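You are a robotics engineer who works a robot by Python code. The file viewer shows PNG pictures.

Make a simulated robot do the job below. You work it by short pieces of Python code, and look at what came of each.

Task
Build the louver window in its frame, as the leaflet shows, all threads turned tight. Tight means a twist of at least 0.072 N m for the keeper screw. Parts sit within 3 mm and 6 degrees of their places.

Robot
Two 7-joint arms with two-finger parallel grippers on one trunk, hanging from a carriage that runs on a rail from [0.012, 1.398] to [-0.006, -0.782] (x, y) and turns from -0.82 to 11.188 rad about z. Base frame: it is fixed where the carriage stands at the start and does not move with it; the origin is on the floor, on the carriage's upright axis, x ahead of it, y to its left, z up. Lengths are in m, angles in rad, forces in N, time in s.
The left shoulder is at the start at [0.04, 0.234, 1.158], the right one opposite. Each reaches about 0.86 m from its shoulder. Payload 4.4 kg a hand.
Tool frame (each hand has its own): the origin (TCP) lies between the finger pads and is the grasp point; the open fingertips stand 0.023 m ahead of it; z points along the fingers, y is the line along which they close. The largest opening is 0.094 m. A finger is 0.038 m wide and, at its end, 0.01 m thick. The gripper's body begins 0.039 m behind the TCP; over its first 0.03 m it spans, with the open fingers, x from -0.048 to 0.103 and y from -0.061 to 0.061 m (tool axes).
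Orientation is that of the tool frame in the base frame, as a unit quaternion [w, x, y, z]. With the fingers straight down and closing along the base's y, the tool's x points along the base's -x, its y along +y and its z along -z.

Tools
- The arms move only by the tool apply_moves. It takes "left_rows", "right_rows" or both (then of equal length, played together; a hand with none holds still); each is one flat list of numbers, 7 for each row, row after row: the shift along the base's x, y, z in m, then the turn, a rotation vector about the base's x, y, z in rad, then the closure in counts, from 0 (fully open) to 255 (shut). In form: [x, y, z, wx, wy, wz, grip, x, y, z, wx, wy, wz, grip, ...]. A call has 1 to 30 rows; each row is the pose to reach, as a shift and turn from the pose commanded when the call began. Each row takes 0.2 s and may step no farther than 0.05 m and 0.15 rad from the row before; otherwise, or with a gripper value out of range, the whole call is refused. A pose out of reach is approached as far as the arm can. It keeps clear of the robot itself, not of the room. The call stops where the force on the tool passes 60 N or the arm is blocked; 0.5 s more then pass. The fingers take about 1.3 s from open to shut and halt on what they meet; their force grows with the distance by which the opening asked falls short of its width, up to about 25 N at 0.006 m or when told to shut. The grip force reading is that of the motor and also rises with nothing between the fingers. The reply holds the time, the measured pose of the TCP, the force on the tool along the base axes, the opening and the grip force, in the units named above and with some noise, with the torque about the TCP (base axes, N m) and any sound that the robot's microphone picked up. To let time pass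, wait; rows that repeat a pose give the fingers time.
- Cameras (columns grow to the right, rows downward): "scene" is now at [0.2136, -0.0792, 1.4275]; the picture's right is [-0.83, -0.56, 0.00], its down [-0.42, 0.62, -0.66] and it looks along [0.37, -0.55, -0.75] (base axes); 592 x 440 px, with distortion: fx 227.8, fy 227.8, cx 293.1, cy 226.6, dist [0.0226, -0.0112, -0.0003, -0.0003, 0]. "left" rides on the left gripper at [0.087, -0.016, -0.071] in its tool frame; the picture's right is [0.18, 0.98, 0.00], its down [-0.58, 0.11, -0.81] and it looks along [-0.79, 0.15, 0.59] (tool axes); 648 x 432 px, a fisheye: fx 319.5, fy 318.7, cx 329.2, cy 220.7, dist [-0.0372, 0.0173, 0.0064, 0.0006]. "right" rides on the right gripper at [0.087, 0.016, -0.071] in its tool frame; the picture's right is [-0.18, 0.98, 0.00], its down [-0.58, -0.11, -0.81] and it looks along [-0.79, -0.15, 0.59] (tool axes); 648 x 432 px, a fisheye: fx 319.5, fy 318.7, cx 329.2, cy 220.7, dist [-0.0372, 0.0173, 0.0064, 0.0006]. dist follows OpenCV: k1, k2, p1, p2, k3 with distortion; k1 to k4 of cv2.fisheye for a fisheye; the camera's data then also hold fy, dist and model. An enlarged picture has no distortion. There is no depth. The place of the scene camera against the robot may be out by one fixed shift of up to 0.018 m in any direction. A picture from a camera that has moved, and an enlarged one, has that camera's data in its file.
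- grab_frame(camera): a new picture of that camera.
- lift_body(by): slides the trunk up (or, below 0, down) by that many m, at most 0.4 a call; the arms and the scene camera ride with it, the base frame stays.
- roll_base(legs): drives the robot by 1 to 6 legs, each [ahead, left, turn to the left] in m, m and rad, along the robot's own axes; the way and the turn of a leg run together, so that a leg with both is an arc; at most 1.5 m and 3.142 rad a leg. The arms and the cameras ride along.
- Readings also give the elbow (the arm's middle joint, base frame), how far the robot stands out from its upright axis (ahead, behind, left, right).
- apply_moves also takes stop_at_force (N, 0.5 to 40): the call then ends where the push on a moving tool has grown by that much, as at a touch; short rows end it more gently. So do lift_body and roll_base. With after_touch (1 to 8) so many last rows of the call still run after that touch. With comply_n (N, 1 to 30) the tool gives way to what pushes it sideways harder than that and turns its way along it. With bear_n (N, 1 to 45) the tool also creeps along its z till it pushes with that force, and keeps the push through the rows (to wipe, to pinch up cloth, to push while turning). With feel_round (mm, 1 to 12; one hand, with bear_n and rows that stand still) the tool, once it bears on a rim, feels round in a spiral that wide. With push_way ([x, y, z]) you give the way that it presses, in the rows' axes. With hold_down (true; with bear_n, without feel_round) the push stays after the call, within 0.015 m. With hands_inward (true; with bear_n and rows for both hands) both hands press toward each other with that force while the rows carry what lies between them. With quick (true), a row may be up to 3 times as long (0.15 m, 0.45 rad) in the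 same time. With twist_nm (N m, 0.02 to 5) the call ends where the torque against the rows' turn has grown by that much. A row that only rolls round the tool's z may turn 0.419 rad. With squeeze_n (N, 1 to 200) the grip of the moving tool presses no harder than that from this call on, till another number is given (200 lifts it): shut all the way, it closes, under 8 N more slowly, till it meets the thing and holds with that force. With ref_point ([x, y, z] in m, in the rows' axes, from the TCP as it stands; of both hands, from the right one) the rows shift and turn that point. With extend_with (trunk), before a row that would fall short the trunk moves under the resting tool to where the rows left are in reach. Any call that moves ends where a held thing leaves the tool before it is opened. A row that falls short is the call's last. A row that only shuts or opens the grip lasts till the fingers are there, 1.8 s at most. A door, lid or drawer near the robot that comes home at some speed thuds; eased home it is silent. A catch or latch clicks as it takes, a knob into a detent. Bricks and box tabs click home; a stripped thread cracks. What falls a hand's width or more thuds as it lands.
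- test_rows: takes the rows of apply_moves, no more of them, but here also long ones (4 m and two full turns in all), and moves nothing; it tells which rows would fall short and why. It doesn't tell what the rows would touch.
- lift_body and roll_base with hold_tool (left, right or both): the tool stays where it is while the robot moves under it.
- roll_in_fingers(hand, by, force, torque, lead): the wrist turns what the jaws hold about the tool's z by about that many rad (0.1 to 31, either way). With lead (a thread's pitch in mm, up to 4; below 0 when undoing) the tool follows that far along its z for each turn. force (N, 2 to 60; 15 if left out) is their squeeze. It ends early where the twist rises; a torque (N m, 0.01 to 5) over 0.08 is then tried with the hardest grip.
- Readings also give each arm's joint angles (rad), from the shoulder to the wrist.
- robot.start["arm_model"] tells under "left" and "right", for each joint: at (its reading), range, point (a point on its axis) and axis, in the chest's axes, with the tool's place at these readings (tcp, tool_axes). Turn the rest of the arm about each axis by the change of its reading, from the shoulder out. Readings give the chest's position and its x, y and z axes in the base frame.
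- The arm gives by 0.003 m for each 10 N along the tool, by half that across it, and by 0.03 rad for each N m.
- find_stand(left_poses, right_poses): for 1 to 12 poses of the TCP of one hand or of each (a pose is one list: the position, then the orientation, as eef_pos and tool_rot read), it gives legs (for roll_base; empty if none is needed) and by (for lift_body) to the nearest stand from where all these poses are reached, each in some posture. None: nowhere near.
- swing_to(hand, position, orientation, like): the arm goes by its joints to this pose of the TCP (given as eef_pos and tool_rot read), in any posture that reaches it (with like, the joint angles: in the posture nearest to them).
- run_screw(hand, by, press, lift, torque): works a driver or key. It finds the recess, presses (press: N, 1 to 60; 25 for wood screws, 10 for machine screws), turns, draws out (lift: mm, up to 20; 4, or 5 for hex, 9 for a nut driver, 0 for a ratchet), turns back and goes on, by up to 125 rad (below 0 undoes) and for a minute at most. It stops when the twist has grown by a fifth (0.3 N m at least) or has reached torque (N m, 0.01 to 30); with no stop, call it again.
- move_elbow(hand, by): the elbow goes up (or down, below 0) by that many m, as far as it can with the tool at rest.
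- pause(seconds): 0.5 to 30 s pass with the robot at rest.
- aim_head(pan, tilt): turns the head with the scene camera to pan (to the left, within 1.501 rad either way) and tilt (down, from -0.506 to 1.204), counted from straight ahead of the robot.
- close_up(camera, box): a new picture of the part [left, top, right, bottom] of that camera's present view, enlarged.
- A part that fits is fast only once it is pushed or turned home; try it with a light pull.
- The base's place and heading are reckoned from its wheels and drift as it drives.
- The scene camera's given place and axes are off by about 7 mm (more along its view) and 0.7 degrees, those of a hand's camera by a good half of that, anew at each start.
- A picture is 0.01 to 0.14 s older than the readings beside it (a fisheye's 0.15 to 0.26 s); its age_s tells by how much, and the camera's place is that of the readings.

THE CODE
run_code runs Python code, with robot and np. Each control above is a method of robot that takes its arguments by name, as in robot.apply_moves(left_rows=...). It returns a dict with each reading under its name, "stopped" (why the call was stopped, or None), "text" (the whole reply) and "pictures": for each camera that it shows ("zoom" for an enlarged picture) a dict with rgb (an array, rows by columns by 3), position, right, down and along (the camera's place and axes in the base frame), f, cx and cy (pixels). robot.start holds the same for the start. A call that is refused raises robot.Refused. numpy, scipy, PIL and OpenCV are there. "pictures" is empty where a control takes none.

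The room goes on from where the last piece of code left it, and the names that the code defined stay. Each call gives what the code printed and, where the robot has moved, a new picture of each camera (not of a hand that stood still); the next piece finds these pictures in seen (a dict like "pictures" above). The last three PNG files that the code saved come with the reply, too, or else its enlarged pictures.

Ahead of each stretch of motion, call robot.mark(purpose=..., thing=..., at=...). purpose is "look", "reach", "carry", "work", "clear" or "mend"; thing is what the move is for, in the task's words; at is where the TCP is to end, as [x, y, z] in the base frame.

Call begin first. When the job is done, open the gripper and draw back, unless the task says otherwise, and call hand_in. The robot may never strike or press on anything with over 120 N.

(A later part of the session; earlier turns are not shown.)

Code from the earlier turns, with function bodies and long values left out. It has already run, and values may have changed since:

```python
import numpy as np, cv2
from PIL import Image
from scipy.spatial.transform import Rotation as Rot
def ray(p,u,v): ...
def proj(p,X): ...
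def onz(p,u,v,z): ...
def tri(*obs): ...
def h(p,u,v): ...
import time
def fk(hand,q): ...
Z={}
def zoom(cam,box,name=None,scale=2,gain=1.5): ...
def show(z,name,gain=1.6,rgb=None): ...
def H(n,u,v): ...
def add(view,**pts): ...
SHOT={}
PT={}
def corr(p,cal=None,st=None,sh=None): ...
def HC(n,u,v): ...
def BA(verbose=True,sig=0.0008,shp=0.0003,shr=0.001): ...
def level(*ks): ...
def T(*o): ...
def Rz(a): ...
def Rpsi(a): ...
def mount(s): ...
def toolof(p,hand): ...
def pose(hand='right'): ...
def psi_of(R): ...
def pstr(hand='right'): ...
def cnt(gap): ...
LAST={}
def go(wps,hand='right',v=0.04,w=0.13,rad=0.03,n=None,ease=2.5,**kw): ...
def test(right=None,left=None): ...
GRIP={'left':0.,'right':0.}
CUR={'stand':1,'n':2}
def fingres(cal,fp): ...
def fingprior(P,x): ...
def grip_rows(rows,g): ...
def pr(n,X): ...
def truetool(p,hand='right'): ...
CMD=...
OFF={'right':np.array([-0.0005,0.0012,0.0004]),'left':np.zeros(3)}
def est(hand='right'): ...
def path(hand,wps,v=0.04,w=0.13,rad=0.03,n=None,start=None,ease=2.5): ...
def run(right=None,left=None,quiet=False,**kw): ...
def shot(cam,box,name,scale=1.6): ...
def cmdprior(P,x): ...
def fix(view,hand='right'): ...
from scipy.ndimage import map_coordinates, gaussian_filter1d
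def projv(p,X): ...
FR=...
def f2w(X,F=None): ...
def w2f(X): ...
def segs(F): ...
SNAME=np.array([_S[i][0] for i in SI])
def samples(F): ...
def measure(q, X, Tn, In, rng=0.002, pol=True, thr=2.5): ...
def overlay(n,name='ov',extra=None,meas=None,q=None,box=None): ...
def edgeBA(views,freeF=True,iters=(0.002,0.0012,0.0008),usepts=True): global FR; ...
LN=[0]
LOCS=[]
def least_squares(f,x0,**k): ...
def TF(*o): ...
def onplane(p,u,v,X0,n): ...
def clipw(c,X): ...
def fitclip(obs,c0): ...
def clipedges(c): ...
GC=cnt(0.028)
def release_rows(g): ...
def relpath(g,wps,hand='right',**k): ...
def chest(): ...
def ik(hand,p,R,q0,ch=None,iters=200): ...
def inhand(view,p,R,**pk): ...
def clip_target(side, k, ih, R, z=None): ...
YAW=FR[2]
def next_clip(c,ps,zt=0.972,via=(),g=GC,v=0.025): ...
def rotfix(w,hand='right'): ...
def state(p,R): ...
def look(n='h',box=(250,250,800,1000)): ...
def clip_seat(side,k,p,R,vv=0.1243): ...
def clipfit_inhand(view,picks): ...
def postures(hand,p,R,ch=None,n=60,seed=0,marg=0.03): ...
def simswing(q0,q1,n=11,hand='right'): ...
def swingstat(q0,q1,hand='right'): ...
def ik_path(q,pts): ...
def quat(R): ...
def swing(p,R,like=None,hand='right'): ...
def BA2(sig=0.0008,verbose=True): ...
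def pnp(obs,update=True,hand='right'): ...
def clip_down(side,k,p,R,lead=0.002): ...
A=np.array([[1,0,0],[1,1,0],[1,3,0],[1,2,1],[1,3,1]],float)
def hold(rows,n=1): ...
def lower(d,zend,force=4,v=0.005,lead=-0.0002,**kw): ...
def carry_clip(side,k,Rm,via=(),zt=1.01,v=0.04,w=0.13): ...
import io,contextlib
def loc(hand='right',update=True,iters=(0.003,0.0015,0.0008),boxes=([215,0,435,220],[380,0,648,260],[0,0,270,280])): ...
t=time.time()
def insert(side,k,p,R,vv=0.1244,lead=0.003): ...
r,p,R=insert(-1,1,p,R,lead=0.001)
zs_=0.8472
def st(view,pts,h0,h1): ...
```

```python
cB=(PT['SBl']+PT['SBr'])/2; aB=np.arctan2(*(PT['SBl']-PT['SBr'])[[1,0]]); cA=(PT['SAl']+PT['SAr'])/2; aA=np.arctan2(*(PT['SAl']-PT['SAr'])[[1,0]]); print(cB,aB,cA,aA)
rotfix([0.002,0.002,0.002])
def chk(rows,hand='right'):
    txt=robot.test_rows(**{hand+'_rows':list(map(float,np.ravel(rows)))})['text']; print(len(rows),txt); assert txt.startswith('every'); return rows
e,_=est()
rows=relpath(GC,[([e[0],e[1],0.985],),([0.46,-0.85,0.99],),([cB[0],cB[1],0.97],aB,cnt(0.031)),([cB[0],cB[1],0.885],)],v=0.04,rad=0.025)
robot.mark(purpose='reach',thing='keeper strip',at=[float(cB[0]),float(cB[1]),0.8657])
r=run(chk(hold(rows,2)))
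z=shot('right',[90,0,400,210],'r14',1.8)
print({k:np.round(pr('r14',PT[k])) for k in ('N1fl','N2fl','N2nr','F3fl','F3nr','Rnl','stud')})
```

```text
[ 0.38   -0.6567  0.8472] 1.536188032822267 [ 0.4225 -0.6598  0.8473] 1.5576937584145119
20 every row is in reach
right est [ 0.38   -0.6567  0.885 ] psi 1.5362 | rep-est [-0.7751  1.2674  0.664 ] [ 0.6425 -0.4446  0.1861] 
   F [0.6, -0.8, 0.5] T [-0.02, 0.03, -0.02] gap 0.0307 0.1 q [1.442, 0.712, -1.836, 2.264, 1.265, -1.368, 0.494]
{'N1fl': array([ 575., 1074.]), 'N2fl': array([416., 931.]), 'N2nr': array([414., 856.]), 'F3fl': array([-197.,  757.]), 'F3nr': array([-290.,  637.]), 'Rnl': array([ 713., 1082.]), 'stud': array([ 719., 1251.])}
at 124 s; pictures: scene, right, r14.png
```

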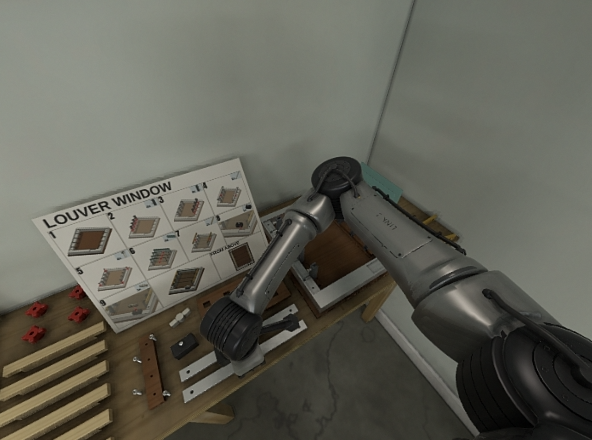

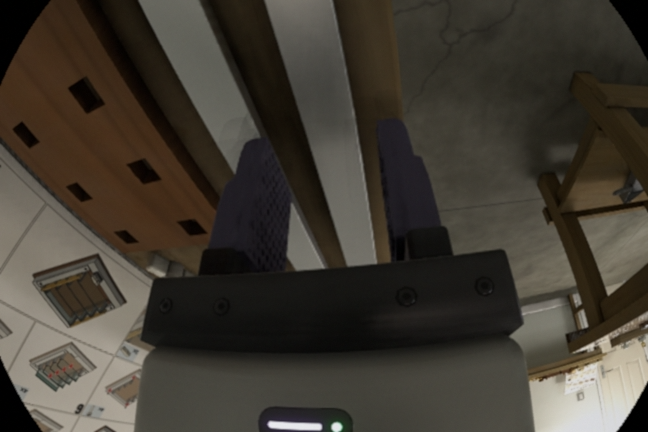

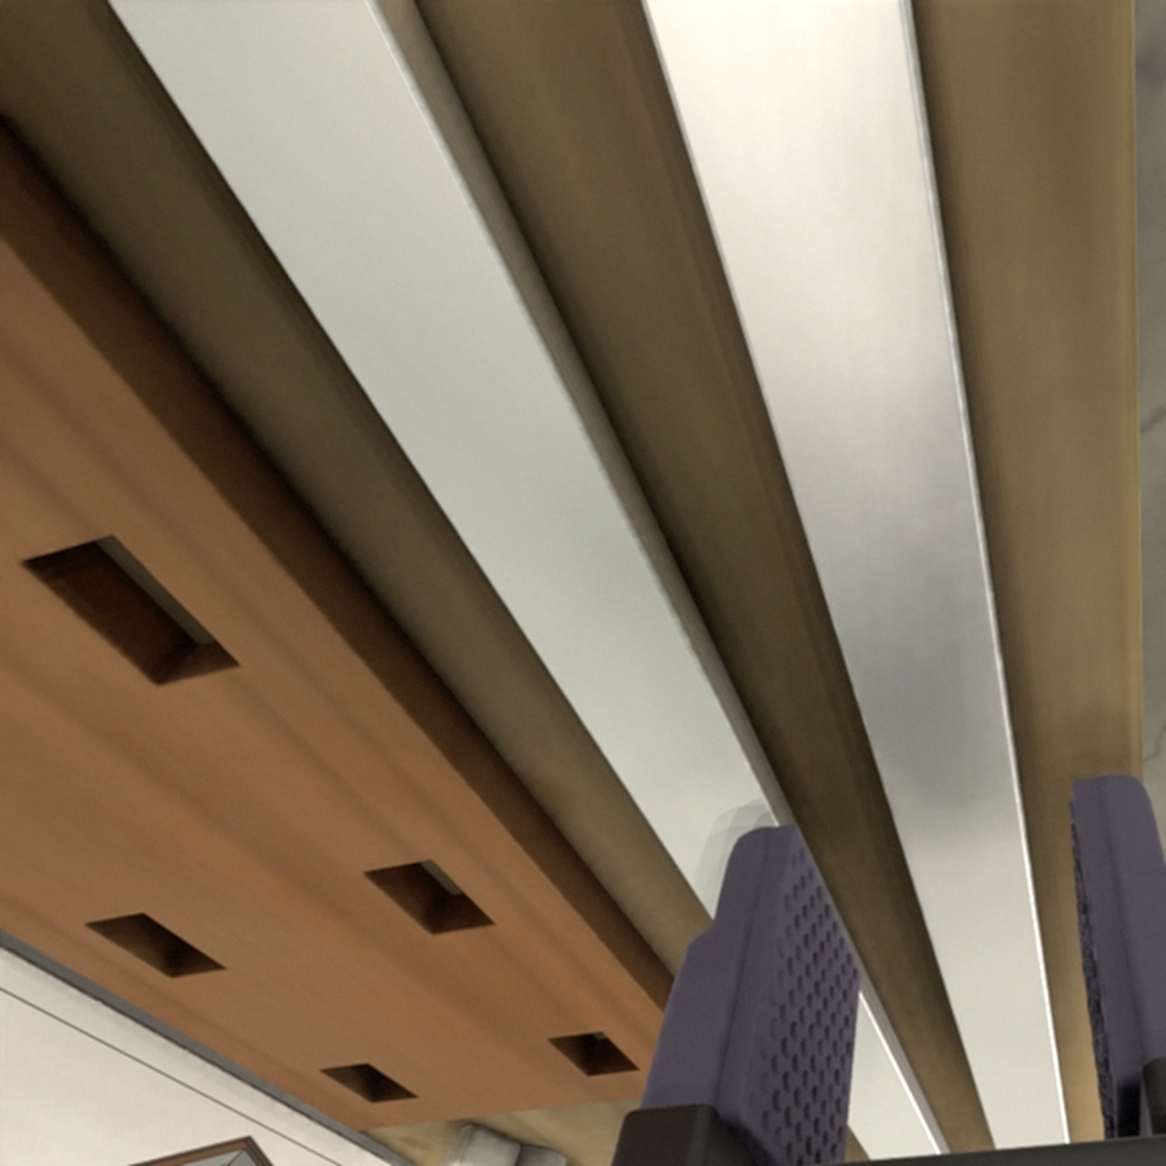

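```python
hc={k:np.mean([PT[k+c] for c in ('fl','fr','nl','nr')],0) for k in ('N1','N2','N4','F3','F4')}
co=np.linalg.lstsq(A,np.array(list(hc.values()))[:,:2],rcond=None)[0]; zr_=np.mean([v[2] for v in hc.values()]); print(co,zr_)
ey=np.r_[-co[1]/np.linalg.norm(co[1]),0]; ex=np.array([ey[1],-ey[0],0])
for i in range(4):
    for j,n in enumerate('NF'):
        c=np.r_[np.array([1,i,j])@co,zr_]
        for cn,(a,b) in dict(fl=(1,1),fr=(1,-1),nl=(-1,1),nr=(-1,-1)).items(): PT['g%s%d%s'%(n,i+1,cn)]=c+a*0.0073*ex+b*0.0084*ey
def rect_segs(c,e0,e1,h0,h1,sign,step=0.002,m=0.001):
    X=[];Tn=[];In=[]
    for (u,v,hu,hv) in ((e0,e1,h0,h1),(e1,e0,h1,h0)):
        for s in (1,-1):
            for t in np.linspace(-hu+m,hu-m,max(3,int(2*hu/step))): X.append(c+u*t+v*s*hv); Tn.append(u); In.append(-v*s*sign)
    return np.array(X),np.array(Tn),np.array(In)
def cat(L): return tuple(np.vstack([l[i] for l in L]) for i in range(3))
RACK=cat([rect_segs(np.r_[np.array([1,i,j])@co,zr_],ex,ey,0.0073,0.0084,-1) for i in range(4) for j in (0,1)])
def stripsegs(c,a): d=np.array([np.cos(a),np.sin(a),0]); return rect_segs(c,d,np.array([d[1],-d[0],0]),0.1449,0.0112,1,step=0.005,m=0.002)
import inspect
def measure2(q,X,Tn,In,rng=0.002,thr=1.5):
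    uv=projv(q,X); ut=projv(q,X+Tn*1e-4)-uv; ui=projv(q,X+In*1e-4)-uv
    h_,w=q['rgb'].shape[:2]; ok=(uv[:,0]>6)&(uv[:,0]<w-7)&(uv[:,1]>6)&(uv[:,1]<h_-7); g_=q['rgb'].astype(float).mean(2); out=[]
    for i in np.where(ok)[0]:
        t=ut[i]/np.linalg.norm(ut[i]); n=np.array([-t[1],t[0]]); n*=np.sign(n@ui[i]) or 1
        sc=max(np.linalg.norm(ut[i])*1e4,abs(n@ui[i])*1e4); m=max(2.0,rng*sc); s=np.arange(-m-2,m+2.01,0.25)
        P=uv[i]+s[:,None,None]*n+np.array([-2,-1,0,1,2])[None,:,None]*t
        g=gaussian_filter1d(map_coordinates(g_,[P[...,1],P[...,0]],order=1,mode='nearest').mean(1),3,order=1)*4
        g[np.abs(s)>m]=0; j=int(np.argmax(g*np.exp(-0.5*(s/m)**2)))
        if g[j]<thr or j<2 or j>len(s)-3 or g[j-2]==0 or g[j+2]==0 or g[j]<g[j-1] or g[j]<g[j+1]: continue
        out.append((i,*(uv[i]+(s[j]+0.125*(g[j-1]-g[j+1])/(g[j-1]-2*g[j]+g[j+1]-1e-9))*n),*n,sc))
    return np.array(out).reshape(-1,6)
def edgepose(views,model,pts=(),iters=(0.0015,0.001,0.0006),update=True,hand='right'):
    X,Tn,In=model; sh=Z[views[0]]['shot']
    for rng in iters:
        M={v:measure2(corr(Z[v]),X,Tn,In,rng) for v in views}
        def res(x):
            out=[]
            for v in views:
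                m=M[v]; uv=projv(corr(Z[v],sh=x),X[m[:,0].astype(int)]); out.append(((uv-m[:,1:3])*m[:,3:5]).sum(1)/np.hypot(0.25,0.00015*m[:,5]))
            for v,k,u,w in pts:
                o,d=ray(corr(Z[v],sh=x),*H(v,u,w)[1:]); out.append(np.cross(PT[k]-o,d)/0.0001)
            return np.r_[np.concatenate(out),x/([.002]*3+[.003]*3)]
        s=least_squares(res,SHOT.get(sh,np.zeros(6)),loss='cauchy',f_scale=1.5,x_scale=1e-3); SHOT[sh]=s.x
    p,R=truetool(Z[views[0]],hand); e,Re=est(hand); print('n',[len(m) for m in M.values()],'med',np.median(np.abs(s.fun[:-6])),'true',p,'psi %.4f'%psi_of(R),R[:2,2],'-est',(p-e)*1000)
    if update: OFF[hand]=p-CMD[hand][0]
    return p,R
pnp([('r14','g'+k,*uv) for k,uv in dict(N3fr=(21,562),N3nr=(111,535),N3nl=(241,665),N3fl=(158,686),N2fr=(363,873),N2nr=(428,860),N2nl=(496,924),N2fl=(433,935),N1fr=(547,1038),N1nl=(640,1070),N1fl=(588,1076),F2fr=(85,924),F2nl=(227,968),F1fr=(318,1069),F1nl=(418,1097)).items()])
p,R=edgepose(['r14'],cat([RACK,stripsegs(cA,aA),stripsegs(cB,aB)]))
print('strip in tool',R.T@(cB-p)*1000)
```

```text
[[ 0.4823 -0.6116]
 [-0.0007 -0.0541]
 [ 0.0648 -0.0009]] 0.8506357758977433
res [0.4 0.7 1.1 1.1 0.5 2.8 0.5 1.1 1.  0.5 0.2 0.3 0.5 0.9 0.6]
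true [ 0.3817 -0.6572  0.8858] psi 1.5369 [0.0002 0.0005] -est [ 1.7198 -0.4361  0.7765] -rep [ 2.4949 -1.7035  0.1125]
n [224] med 0.18085697105932652 true [ 0.3816 -0.6569  0.8859] psi 1.5357 [-0.0013  0.0001] -est [-0.0815  0.285   0.1521]
strip in tool [-0.0913  1.5933 38.7506]
at 124 s; pictures: none, as the robot has not moved
```

```python
rows=path('right',[([cB[0],cB[1],0.8654],aB)],v=0.012,ease=1.5)
r=run(grip_rows(rows,255))
z=shot('right',[90,0,400,210],'r15',1.3); SHOT[z['shot']]=SHOT[Z['r14']['shot']].copy()
p0,R0=truetool(z); e,_=est(); Rc=np.array([z['right'],z['down'],z['along']]).T; SHOT[z['shot']][:3]+=Rc.T@(e-p0)*0.7
p,R=edgepose(['r15'],cat([RACK,stripsegs(cA,aA)]),iters=(0.003,0.0015,0.001,0.0006)); print('strip in tool',R.T@(cB-p)*1000)
def ovm(n,model,name='ov1',box=None):
    q=corr(Z[n]); s=Z[n]['scale']; show(Z[n],name); im=np.array(Image.open(name+'.png').convert('RGB'))
    for u,v in (projv(q,model[0])+.5)*s-.5:
        if -50<u<3000 and -50<v<3000: cv2.circle(im,(int(round(u*16)),int(round(v*16))),20,(255,0,0),-1,cv2.LINE_AA,4)
    if box: im=im[box[1]:box[3],box[0]:box[2]]
    Image.fromarray(im).save(name+'.png')
ovm('r15',cat([RACK,stripsegs(cA,aA),stripsegs(cB,aB)]),'r15')
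```

```text
right est [ 0.38   -0.6567  0.8654] psi 1.5362 | rep-est [-2.5949  0.6983 -1.8304] [0.9211 0.5296 0.7721] 
   F [0.3, 0.2, -0.3] T [0.01, 0.0, 0.02] gap 0.0219 24.5 q [1.398, 0.696, -1.857, 2.238, 1.213, -1.347, 0.499]
n [128] med 0.14282633446273552 true [ 0.3795 -0.6555  0.8641] psi 1.5365 [-0.0018  0.0008] -est [-0.4988  1.2218 -1.3238]
strip in tool [ 1.2163 -0.5716 16.8942]
at 126 s; pictures: scene, right, r15.png
```

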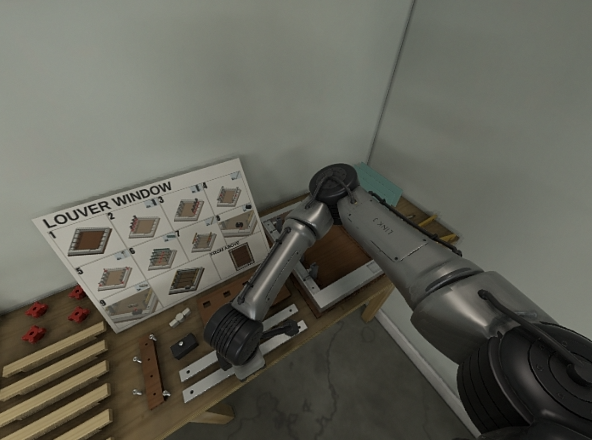

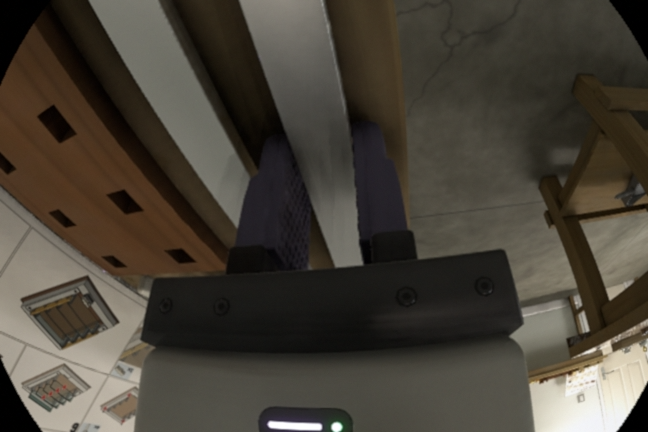

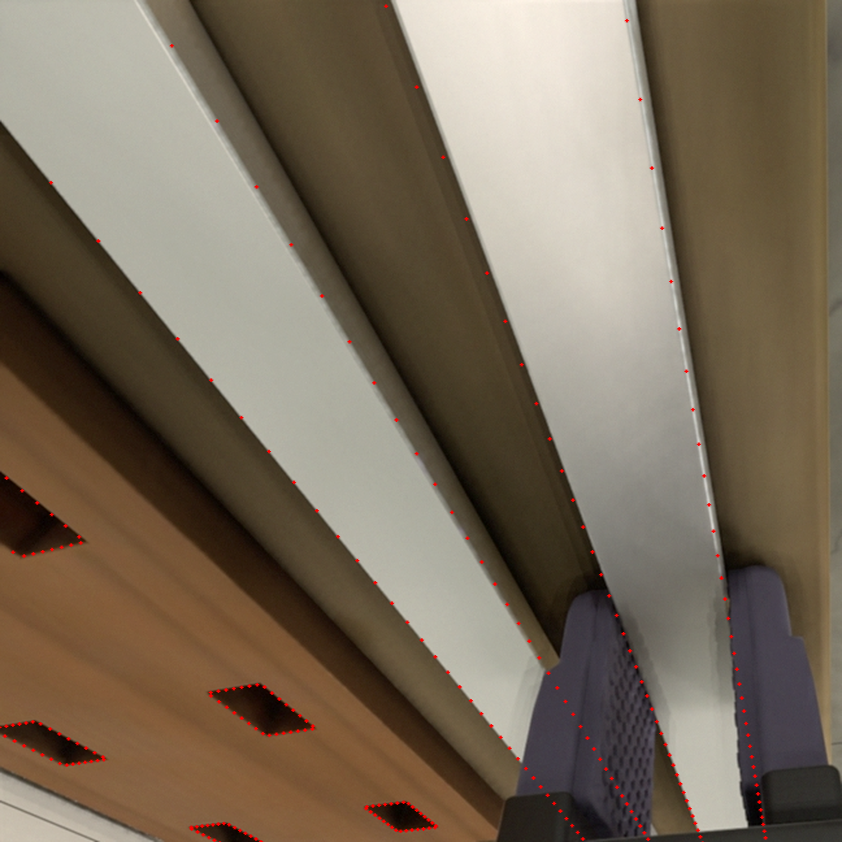

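```python
sih=np.array([0.0012,0,0.0169]); R0_=Rpsi(YAW)
t=f2w([0,0.1362,0.9])-R0_@sih; e,_=est()
rows=path('right',[([e[0],e[1],0.975],aB),([0.455,-0.875,0.985],0.05),([t[0],t[1],0.975],R0_),([t[0],t[1],0.955],)],v=0.035,w=0.12,rad=0.025)
robot.mark(purpose='carry',thing='keeper strip',at=[float(x) for x in f2w([0,0.1227,0.9035])])
r=run(chk(hold(rows,2))); p,R=loc(); print('strip centre',w2f(p+R@sih)*1000,[w2f(p+R@(sih+[s*0.145,0,0]))*1000 for s in (1,-1)])
Z['h']=Z[LAST['names'][0]]; overlay('h','ov1'); z=shot('scene',[245,190,345,320],'s10',2)
```

```text
23 every row is in reach
right est [ 0.5603 -0.8508  0.955 ] psi -0.0133 | rep-est [-3.0753 -0.7382 -0.5163] [ 0.4896 -1.0612 -1.0991] 
   F [-0.3, 0.8, -1.4] T [-0.02, 0.03, 0.02] gap 0.0217 24.9 q [1.559, 1.267, -1.73, 1.997, 1.496, -1.417, 1.187]
L35_0:n21,med0.02 L35_1:n28,med0.13 L35_2:n173,med0.16 sd [0.1084 0.3031 0.2474 0.7935 0.5197 0.5815]
L35 true [ 0.5543 -0.8465  0.9583] psi -0.0087 z [-0.0026 -0.0035] | -est [-6.   4.3  3.3] | -rep [-2.9  5.1  3.8] | rot-cmd [-3.5  2.6  4.6]
strip centre [ -6.1256 140.3697 941.3601] [array([-151.1235,  139.698 ,  941.7378]), array([138.8724, 141.0413, 940.9824])]
at 132 s; pictures: scene, right, ov1.png, s10.png
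```

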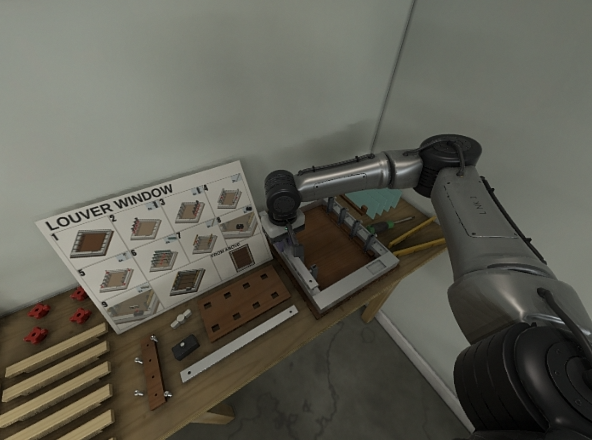

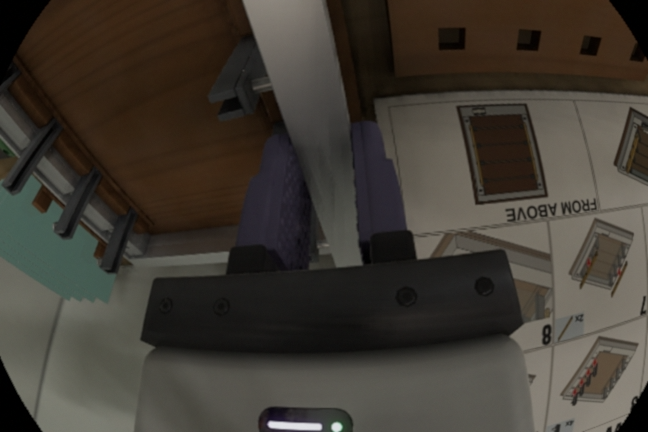

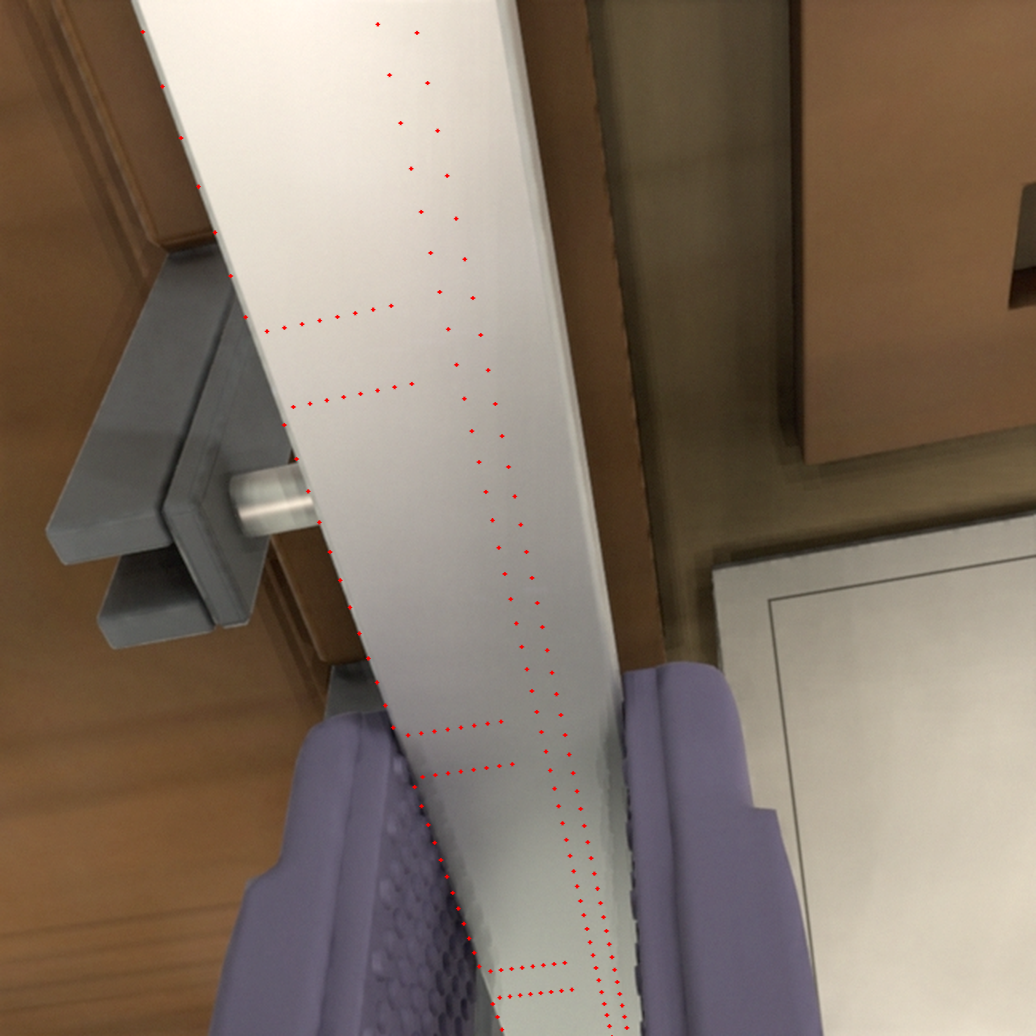

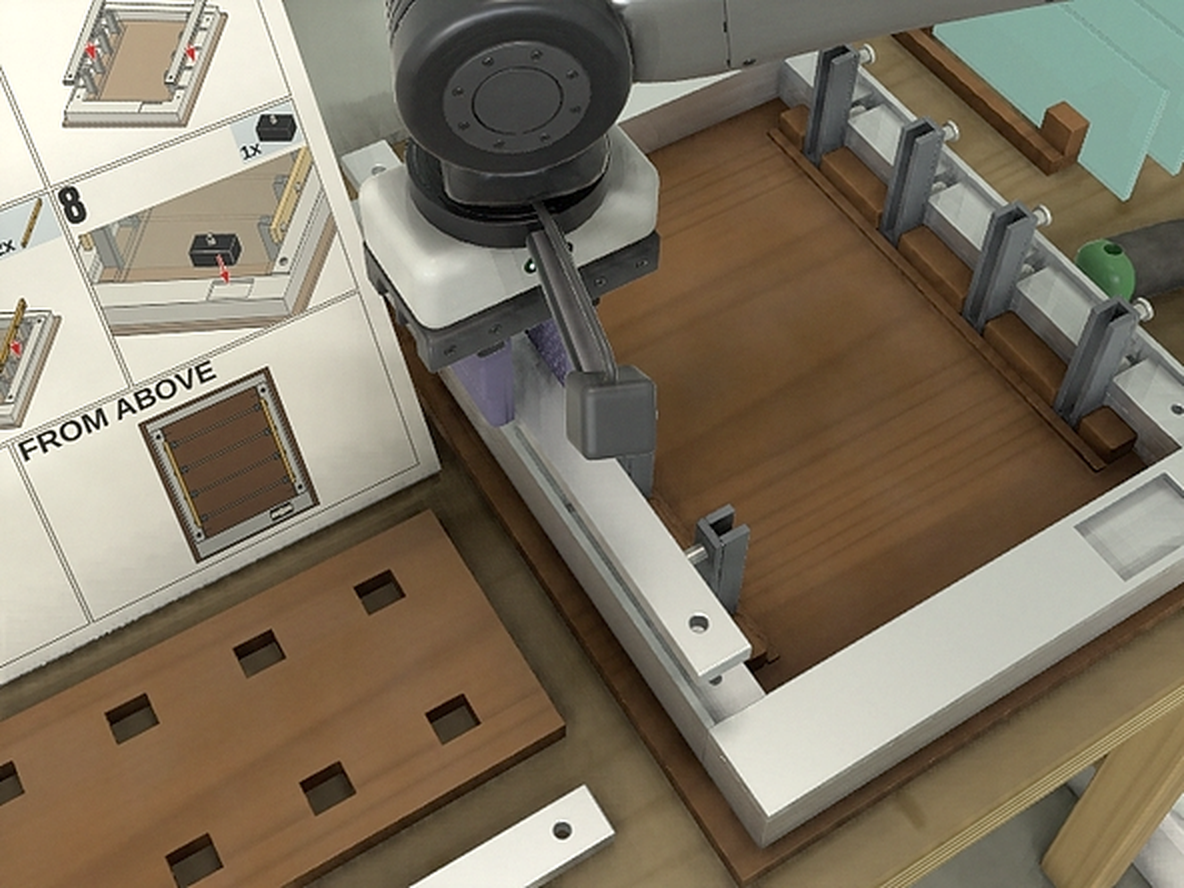

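```python
def framesub(excl):
    X,Tn,In=samples(FR); k=np.array([not any(n.startswith(e_) for e_ in excl) for n in SNAME]); return X[k],Tn[k],In[k]
def loc2(model,hand='right',boxes=([215,0,435,220],[380,0,648,260],[0,0,270,280],[0,60,170,300]),update=True):
    LN[0]+=1; names=[]
    for i,b in enumerate(boxes):
        z=zoom(hand,b,None,scale=1.6); z['stand']=CUR['stand']; z['shot']='loc%d'%LN[0]; z['cmd']=(CMD[hand][0].copy(),CMD[hand][1].copy()); n='L%d_%d'%(LN[0],i); Z[n]=z; names.append(n)
    p0,R0=truetool(z,hand); e,Re=est(hand); Rc=np.array([z['right'],z['down'],z['along']]).T; best=None
    for d in (np.zeros(3),(e-p0)*0.7,[.002,0,0],[-.002,0,0],[0,.002,0],[0,-.002,0]):
        SHOT[z['shot']]=np.r_[Rc.T@np.array(d,float),0,0,0]; f=io.StringIO()
        with contextlib.redirect_stdout(f): edgepose(names,model,iters=(0.003,0.0015,0.0008),update=False,hand=hand)
        sc=sum(len(measure2(corr(Z[n]),*model,0.0003)) for n in names)
        if best is None or sc>best[0]: best=(sc,SHOT[z['shot']].copy(),f.getvalue())
    SHOT[z['shot']]=best[1]; p,R=truetool(z,hand); print('L%d'%LN[0],best[2].strip(),'-rep',np.round((p-p0)*1000,1))
    if update: OFF[hand]=p-CMD[hand][0]
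    LAST['names']=names; LAST['pR']=(p,R); return p,R
OFF['right']=OFF['right']-np.array([-0.006,0.0043,0.0033])
MLEFT=cat([framesub(['L']),RACK])
p,R=loc2(MLEFT); print('strip',w2f(p+R@sih)*1000,[w2f(p+R@(sih+[s*0.145,0,0]))*1000 for s in (1,-1)])
def scenefit(n,model):
    z=Z[n]; z['shot']='sc_'+n; SHOT[z['shot']]=SHOT['scene1'].copy(); X,Tn,In=model
    for rng in (0.004,0.002,0.001,0.0007):
        m=measure2(corr(z),X,Tn,In,rng)
        def res(x): return np.r_[((projv(corr(z,sh=x),X[m[:,0].astype(int)])-m[:,1:3])*m[:,3:5]).sum(1)/0.3,(x-SHOT['scene1'])/([.002]*3+[.002]*3)]
        s=least_squares(res,SHOT[z['shot']],loss='cauchy',f_scale=1.5,x_scale=1e-3); SHOT[z['shot']]=s.x
    print('scene n',len(m),'med px',np.median(np.abs(s.fun[:-6]))*0.3,(s.x-SHOT['scene1'])*1000)
scenefit('s10',cat([framesub(['Ln','Ll']),RACK]))
zt_=(p+R@sih)[2]; print('near hole',w2f(onz(*HC('s10',698,623),zt_))*1000,'far hole',w2f(onz(*HC('s10',378,171),zt_))*1000,'by hand',w2f(p+R@(sih+[0.128,0,0]))*1000)
ovm(LAST['names'][3],MLEFT,'ov1',box=(300,0,1036,1036))
```

```text
L36 n [6, 152, 200, 192] med 0.36224028116662416 true [ 0.5572 -0.8516  0.9572] psi -0.0148 [0.0017 0.001 ] -est [-3.1225 -0.7934  2.2468] -rep [-0.1 -0.   2.7]
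strip [ -3.1081 135.3996 940.3016] [array([-148.1077,  135.6207,  940.0554]), array([141.8915, 135.1784, 940.5477])]
scene n 509 med px 0.16004553133247132 [-1.329  -2.5681  0.1156 -4.0037  1.9899 -0.7464]
near hole [-131.9041  137.5127  940.3016] far hole [122.1798 135.8469 940.3016] by hand [-131.1078  135.5948  940.0843]
at 132 s; pictures: ov1.png
```

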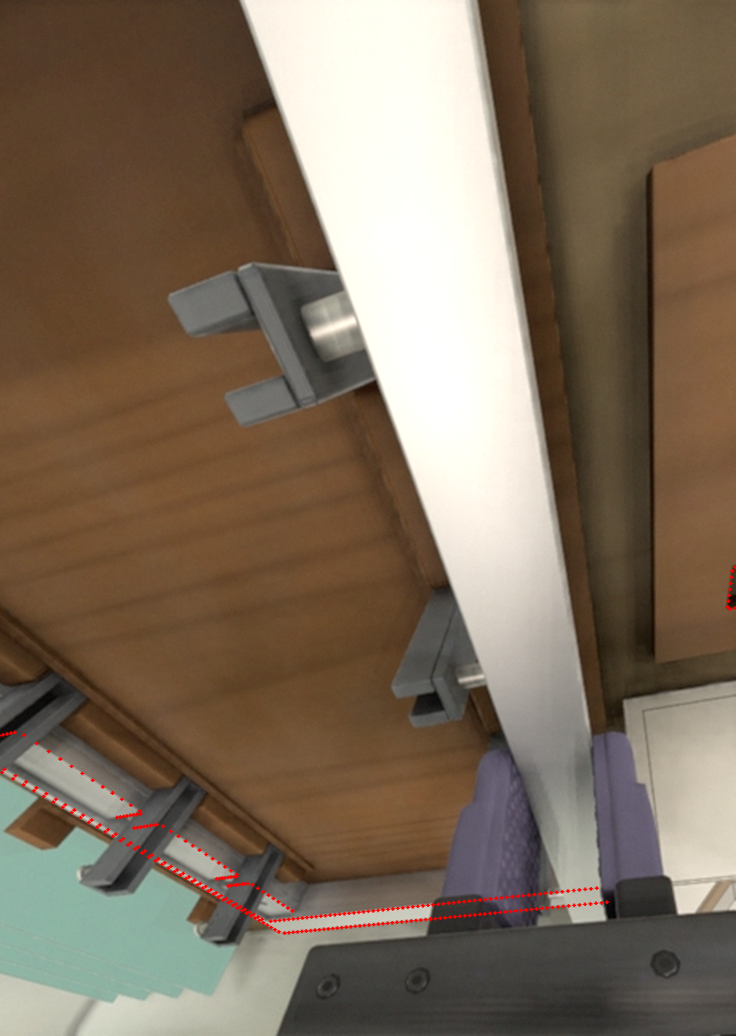

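```python
OFF['right'][2]-=0.0015
e,_=est(); t=f2w([0,0.1217,0.8935])-R0_@sih
rows=path('right',[([t[0],e[1],e[2]-0.006],),([t[0],e[1],t[2]],),(t,)],v=0.009,rad=0.006,ease=1.5)
r=run(hold(rows,3),stop_at_force=4)
p,R=loc2(MLEFT); print('strip',w2f(p+R@sih)*1000,[w2f(p+R@(sih+[s*0.145,0,0]))*1000 for s in (1,-1)])
z=shot('scene',[245,190,345,320],'s10',2); scenefit('s10',cat([framesub(['Ln','Ll']),RACK])); z2=shot('scene',[285,270,335,320],'s10b',2); z2['shot']=Z['s10']['shot']
```

```text
right est [ 0.5601 -0.8653  0.9104] psi -0.0133 | rep-est [ 2.3761  0.1972 -1.2494] [-1.8655  0.9409 -1.0554] 
   F [-0.1, 0.7, -1.3] T [0.01, 0.05, -0.04] gap 0.0217 25.2 q [1.47, 1.269, -1.754, 1.953, 1.435, -1.323, 1.152]
L37 n [0, 96, 98, 106] med 0.49481529168273664 true [ 0.5623 -0.8643  0.9098] psi -0.0150 [0.0008 0.0001] -est [ 2.222   0.9789 -0.5675] -rep [-0.2  0.8  0.7]
strip [  2.2216 122.7122 892.9316] [array([-142.7781,  122.9523,  892.8217]), array([147.2214, 122.472 , 893.0416])]
scene n 466 med px 0.178175204508967 [-1.073  -2.1018  0.1866 -3.5626  1.73   -0.8624]
at 135 s; pictures: scene, right, s10.png, s10b.png
```

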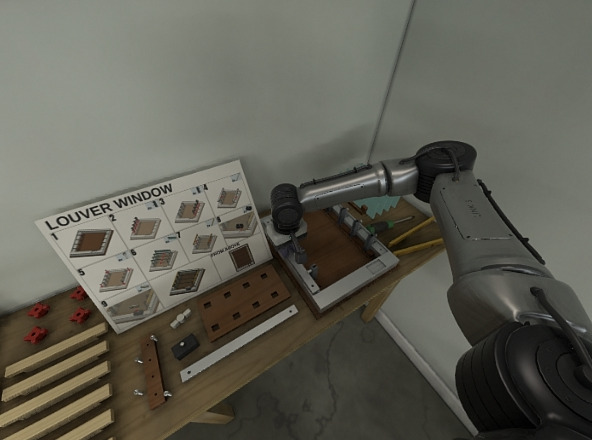

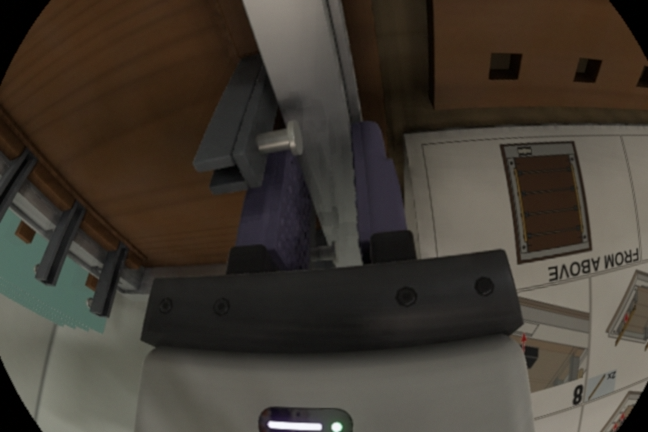

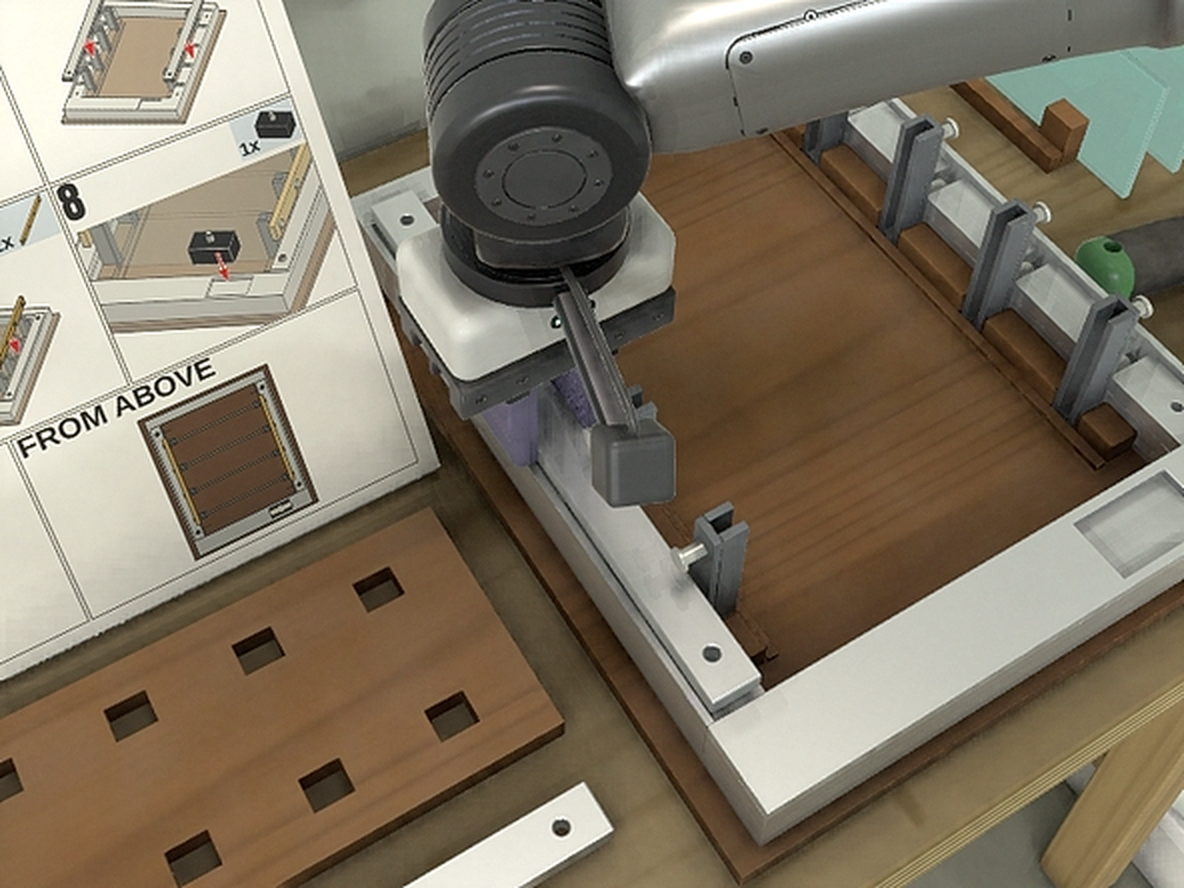

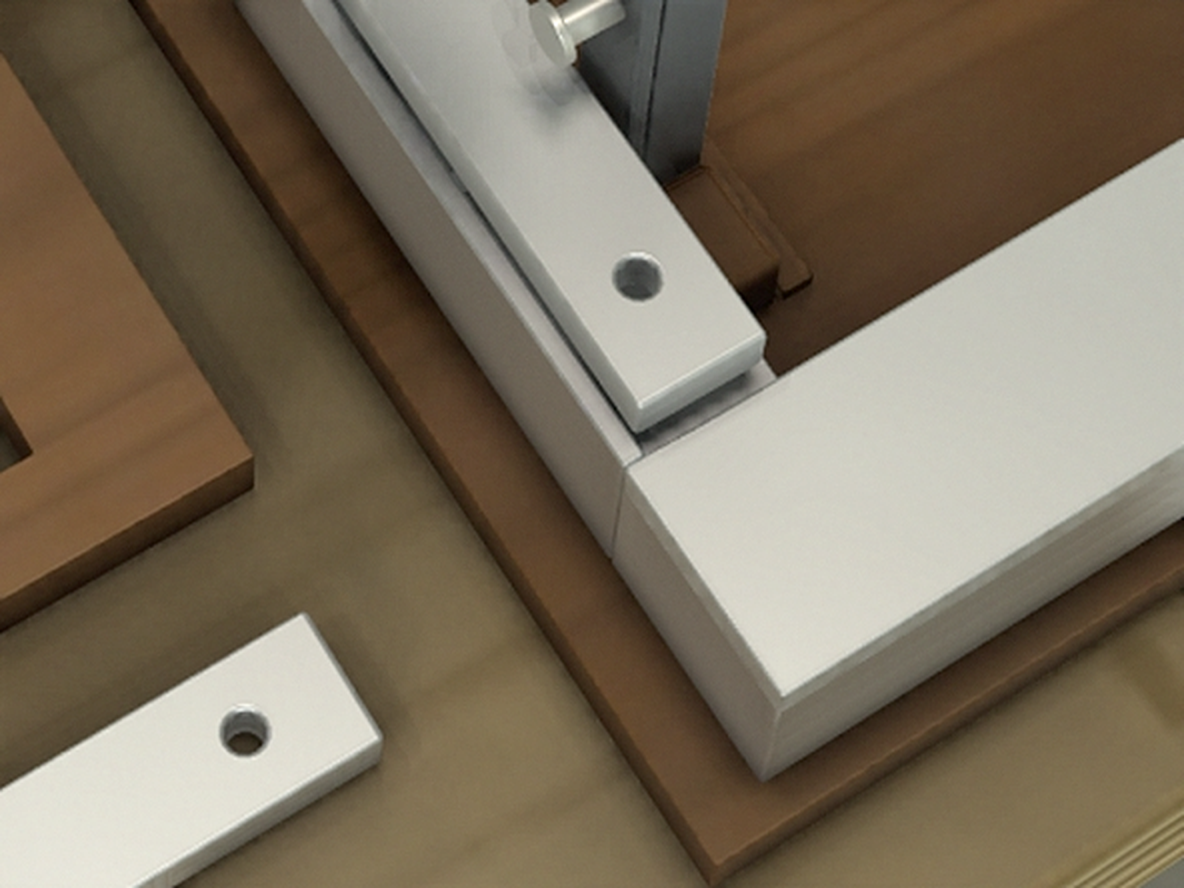

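```python
z3=shot('scene',[255,205,295,240],'s10c',1.2); z3['shot']=Z['s10']['shot']
def darkblob(n,uv,r=14):
    z=Z[n]; s=z['scale']; u,v=(np.array(uv)+.5)/s-.5; g=z['rgb'].astype(float).mean(2); r_=int(r); x0,y0=int(round(u))-r_,int(round(v))-r_
    a=g[y0:y0+2*r_+1,x0:x0+2*r_+1]; bg=np.median(np.r_[a[0],a[-1],a[:,0],a[:,-1]]); m=(a<bg-0.3*(bg-a.min())).astype(np.uint8)
    n_,lab=cv2.connectedComponents(m); k=np.bincount(lab[m>0]).argmax(); pts=np.argwhere(lab==k)[:,::-1].astype(np.int32); hull=cv2.convexHull(pts); M_=cv2.moments(hull)
    c=np.array([M_['m10']/M_['m00']+x0,M_['m01']/M_['m00']+y0]); return (c+.5)*s-.5
def stripfit(holes,handviews=(),x0=None,side=1):
    # x: u,v,z,yaw,pitch in frame
    def pts(x,L): 
        Rr=Rz(x[3])@Rot.from_rotvec([0,-x[4],0]).as_matrix(); return f2w(np.asarray(L,float)@Rr.T+x[:3])
    x=np.array(x0 if x0 is not None else [0,side*0.1227,0.893,0,0],float); xp=x.copy()
    Lx=np.array([[t,s*0.0111,0] for s in (1,-1) for t in np.linspace(-0.07,-0.012,25)]); Li=Lx*[1,0.99,1]; Lt=Lx+[0.0001,0,0]
    for rng in (0.002,0.001,0.0006):
        X=pts(x,Lx); M={v:measure2(corr(Z[v]),X,(pts(x,Lt)-X)*1e4,(pts(x,Li)-X)*1e4,rng) for v in handviews}
        def res(x):
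            out=[]
            for n,uv,s in holes:
                o,d=ray(*HC(n,*uv)); out.append(np.cross(pts(x,[s*0.1281,0,0])-o,d)/0.0002)
            for v,m in M.items(): out.append(((projv(corr(Z[v]),pts(x,Lx)[m[:,0].astype(int)])-m[:,1:3])*m[:,3:5]).sum(1)/m[:,5]/0.002)
            return np.r_[np.concatenate(out),(x[2]-xp[2])/0.0007,x[4]/0.002]
        s=least_squares(res,x,loss='soft_l1',x_scale=1e-3); x=s.x
    print('strip u,v,z,yaw,pitch',x*1000,'n',[len(m) for m in M.values()],'res',np.round(s.fun[:6],1)); return x
hn=darkblob('s10b',(637,276),18); hf0=pr('s10c',onz(*HC('s10',406,219),0.893)); hf=darkblob('s10c',hf0,14); print(hn,hf0,hf)
print(w2f(onz(*HC('s10b',*hn),0.8929))*1000,w2f(onz(*HC('s10c',*hf),0.8929))*1000)
x=stripfit([('s10b',hn,-1),('s10c',hf,1)],[LAST['names'][0]],[0.002,0.1227,0.8929,0,0])
x=stripfit([('s10b',hn,-1),('s10c',hf,1)],[],[0.002,0.1227,0.8929,0,0])
```

```text
[636.8725 278.9597] [245.4964 258.3508] [248.2204 261.9761]
[-127.18    124.2175  892.9   ] [128.0588 122.2667 892.9   ]
strip u,v,z,yaw,pitch [  0.9634 122.9943 892.2108  -8.5125  -2.0652] n [42] res [-0.1 -0.5  0.2  0.1  0.7 -0.1]
strip u,v,z,yaw,pitch [  0.9907 122.9771 892.1598  -8.4764  -1.9609] n [] res [-0.1 -0.5  0.1  0.1  0.7 -0.1]
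at 135 s; pictures: s10c.png
```

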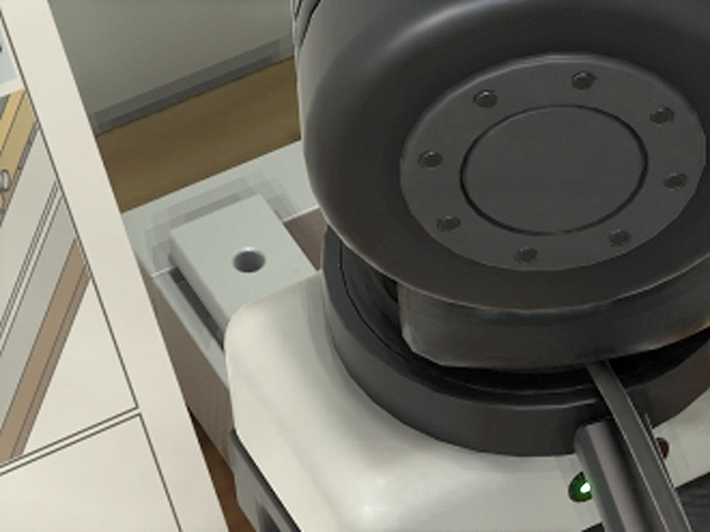

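```python
def nudge(d,dyaw=0,dz=0,force=4,v=0.003,nh=2,hand='right',pre=0.0,**kw):
    d=Rz(YAW)@np.r_[d[0],d[1],0]; g=GRIP[hand]; rows=[np.r_[d[:2],pre,0,0,dyaw,g]]
    n=int(np.ceil(abs(dz-pre)/v))
    rows+=[np.r_[d[:2],pre+(dz-pre)*(i+1)/n,0,0,dyaw,g] for i in range(n)]
    k=dict(stop_at_force=force) if force else {}
    return run(**{hand:hold(np.array(rows),nh)},**k,**kw)
r=nudge([-0.0013,-0.0013],0.008,-0.0065)
p,R=loc2(MLEFT); print('strip',w2f(p+R@sih)*1000)
def scene_ends(bn=[285,270,335,320],bf=[255,205,295,240],model=None):
    z=zoom('scene',[245,190,405,320],None,scale=2); z['stand']=CUR['stand']; Z['s10']=z; scenefit('s10',model or cat([framesub(['Ln','Ll']),RACK]))
    for n,b in (('s10b',bn),('s10c',bf)): shot('scene',b,n,1.2)['shot']=z['shot']
scene_ends()
```

```text
aim was [ 0.561  -0.8656  0.9033]
right est [ 0.5591 -0.8655  0.905 ] psi -0.0053 | rep-est [0. 0. 0.] [0.7512 7.6757 0.1126] 
   F [1.4, -0.6, -0.7] T [0.0, -0.11, 0.01] gap 0.0217 25.2 q [1.459, 1.271, -1.754, 1.951, 1.436, -1.318, 1.141]
>> stopped in row 5 (right hand): the force on the tool changed by as much as was asked; the commanded pose now lies on the row's line, as far along as the tool got ["stopped in row 5 (right hand): the force on the tool changed by as much as was asked; the commanded pose now lies on the row's line, as far along as the tool got"]
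L38 n [0, 97, 81, 110] med 0.3599793984171659 true [ 0.5601 -0.8657  0.9055] psi -0.0070 [-0.0083  0.0005] -est [ 1.0346 -0.2225  0.4618] -rep [ 1.  -0.2  0.5]
strip [ -0.1494 121.2561 888.595 ]
scene n 488 med px 0.12498225165815298 [-1.082  -1.8147  0.2649 -3.1551  1.7551 -0.5616]
at 137 s; pictures: scene, right, s10b.png, s10c.png
```

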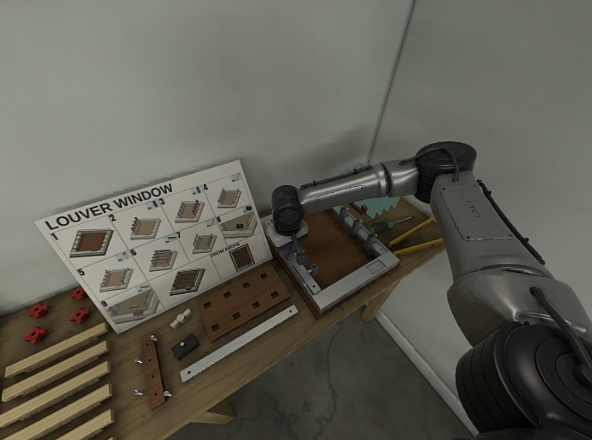

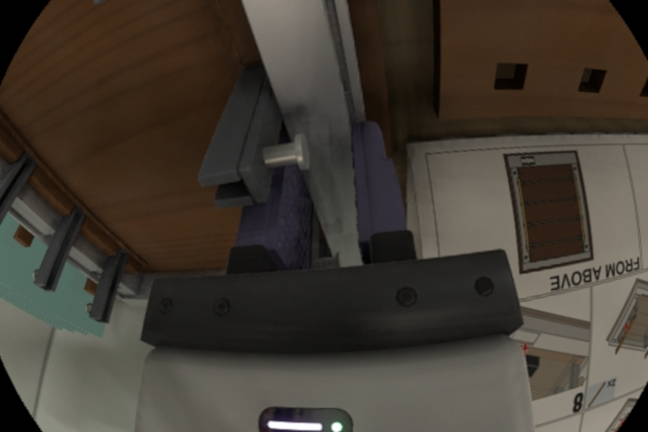

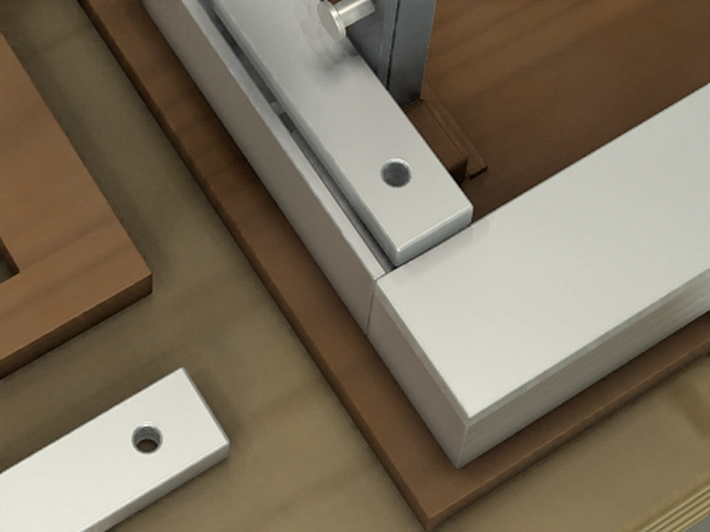

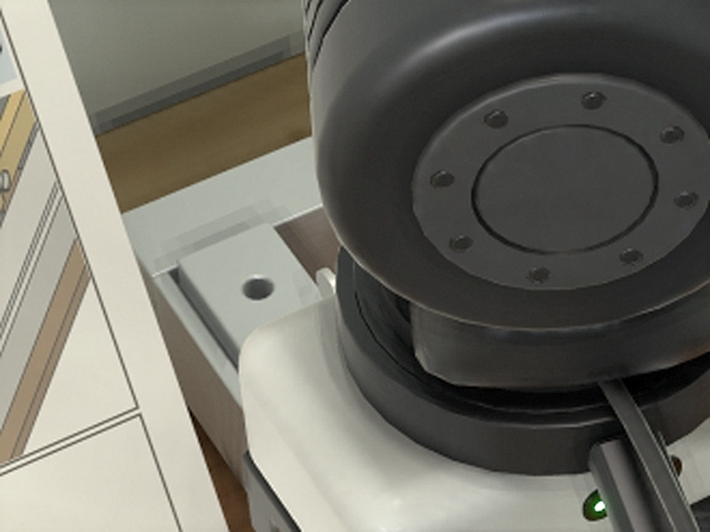

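```python
for z_ in (0.8885,0.887,0.8855,0.884): print(z_,w2f(onz(*HC('s10b',396,173),z_))*1000,w2f(onz(*HC('s10c',257,288),z_))*1000, 'end',w2f(onz(*HC('s10b',397,247),z_))*1000,w2f(onz(*HC('s10b',471,206),z_))*1000)
print('sill edge',w2f(onz(*HC('s10b',388,272),0.8805))*1000,w2f(onz(*HC('s10b',600,148),0.8805))*1000,'bottom',w2f(onz(*HC('s10b',397,265),0.8805))*1000)
print('head edge',w2f(onz(*HC('s10c',300,214),0.8805))*1000)
r=LAST['r']; print(r['right_force'],r['right_ft_torque'])
```

```text
0.8885 [-128.3893  120.6568  888.5   ] [124.3708 122.4267 888.5   ] end [-144.1097  131.1902  888.5   ] [-144.652   110.1392  888.5   ]
0.887 [-127.8246  120.1357  887.    ] [125.6331 121.9105 887.    ] end [-143.5884  130.6982  887.    ] [-144.1322  109.5891  887.    ]
0.8855 [-127.26    119.6146  885.5   ] [126.8954 121.3944 885.5   ] end [-143.0672  130.2062  885.5   ] [-143.6125  109.0391  885.5   ]
0.884 [-126.6953  119.0936  884.    ] [128.1576 120.8782 884.    ] end [-142.5459  129.7142  884.    ] [-143.0927  108.489   884.    ]
sill edge [-145.4236  133.9794  880.5   ] [-145.7693   70.9499  880.5   ] bottom [-145.0783  131.1477  880.5   ]
head edge [145.6349 101.7763 880.5   ]
[1.4, -0.6, -0.7] [0.0, -0.11, 0.01]
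at 137 s; pictures: none, as the robot has not moved
```

```python
r=nudge([0.0005,0.0016],0,-0.0006,force=5,nh=2)
p,R=loc2(MLEFT); print('strip',w2f(p+R@sih)*1000); scene_ends()
```

```text
right est [ 0.5606 -0.8641  0.9049] psi -0.0053 | rep-est [ 0.3946  0.5313 -0.5447] [1.3086 8.5293 0.8309] 
   F [2.8, -0.4, -0.9] T [-0.01, -0.09, 0.01] gap 0.0217 25.1 q [1.459, 1.269, -1.752, 1.953, 1.436, -1.319, 1.143]
L39 n [0, 96, 88, 95] med 0.4582309477376885 true [ 0.5601 -0.8645  0.9061] psi -0.0050 [-0.0079  0.0004] -est [-0.5505 -0.3293  1.2009] -rep [-0.9 -0.9  1.7]
strip [ -0.1884 122.515  889.1953]
scene n 488 med px 0.14504755707490266 [-1.0257 -1.7133  0.3818 -3.1056  1.8085 -0.5828]
at 138 s; pictures: scene, s10b.png, s10c.png
```

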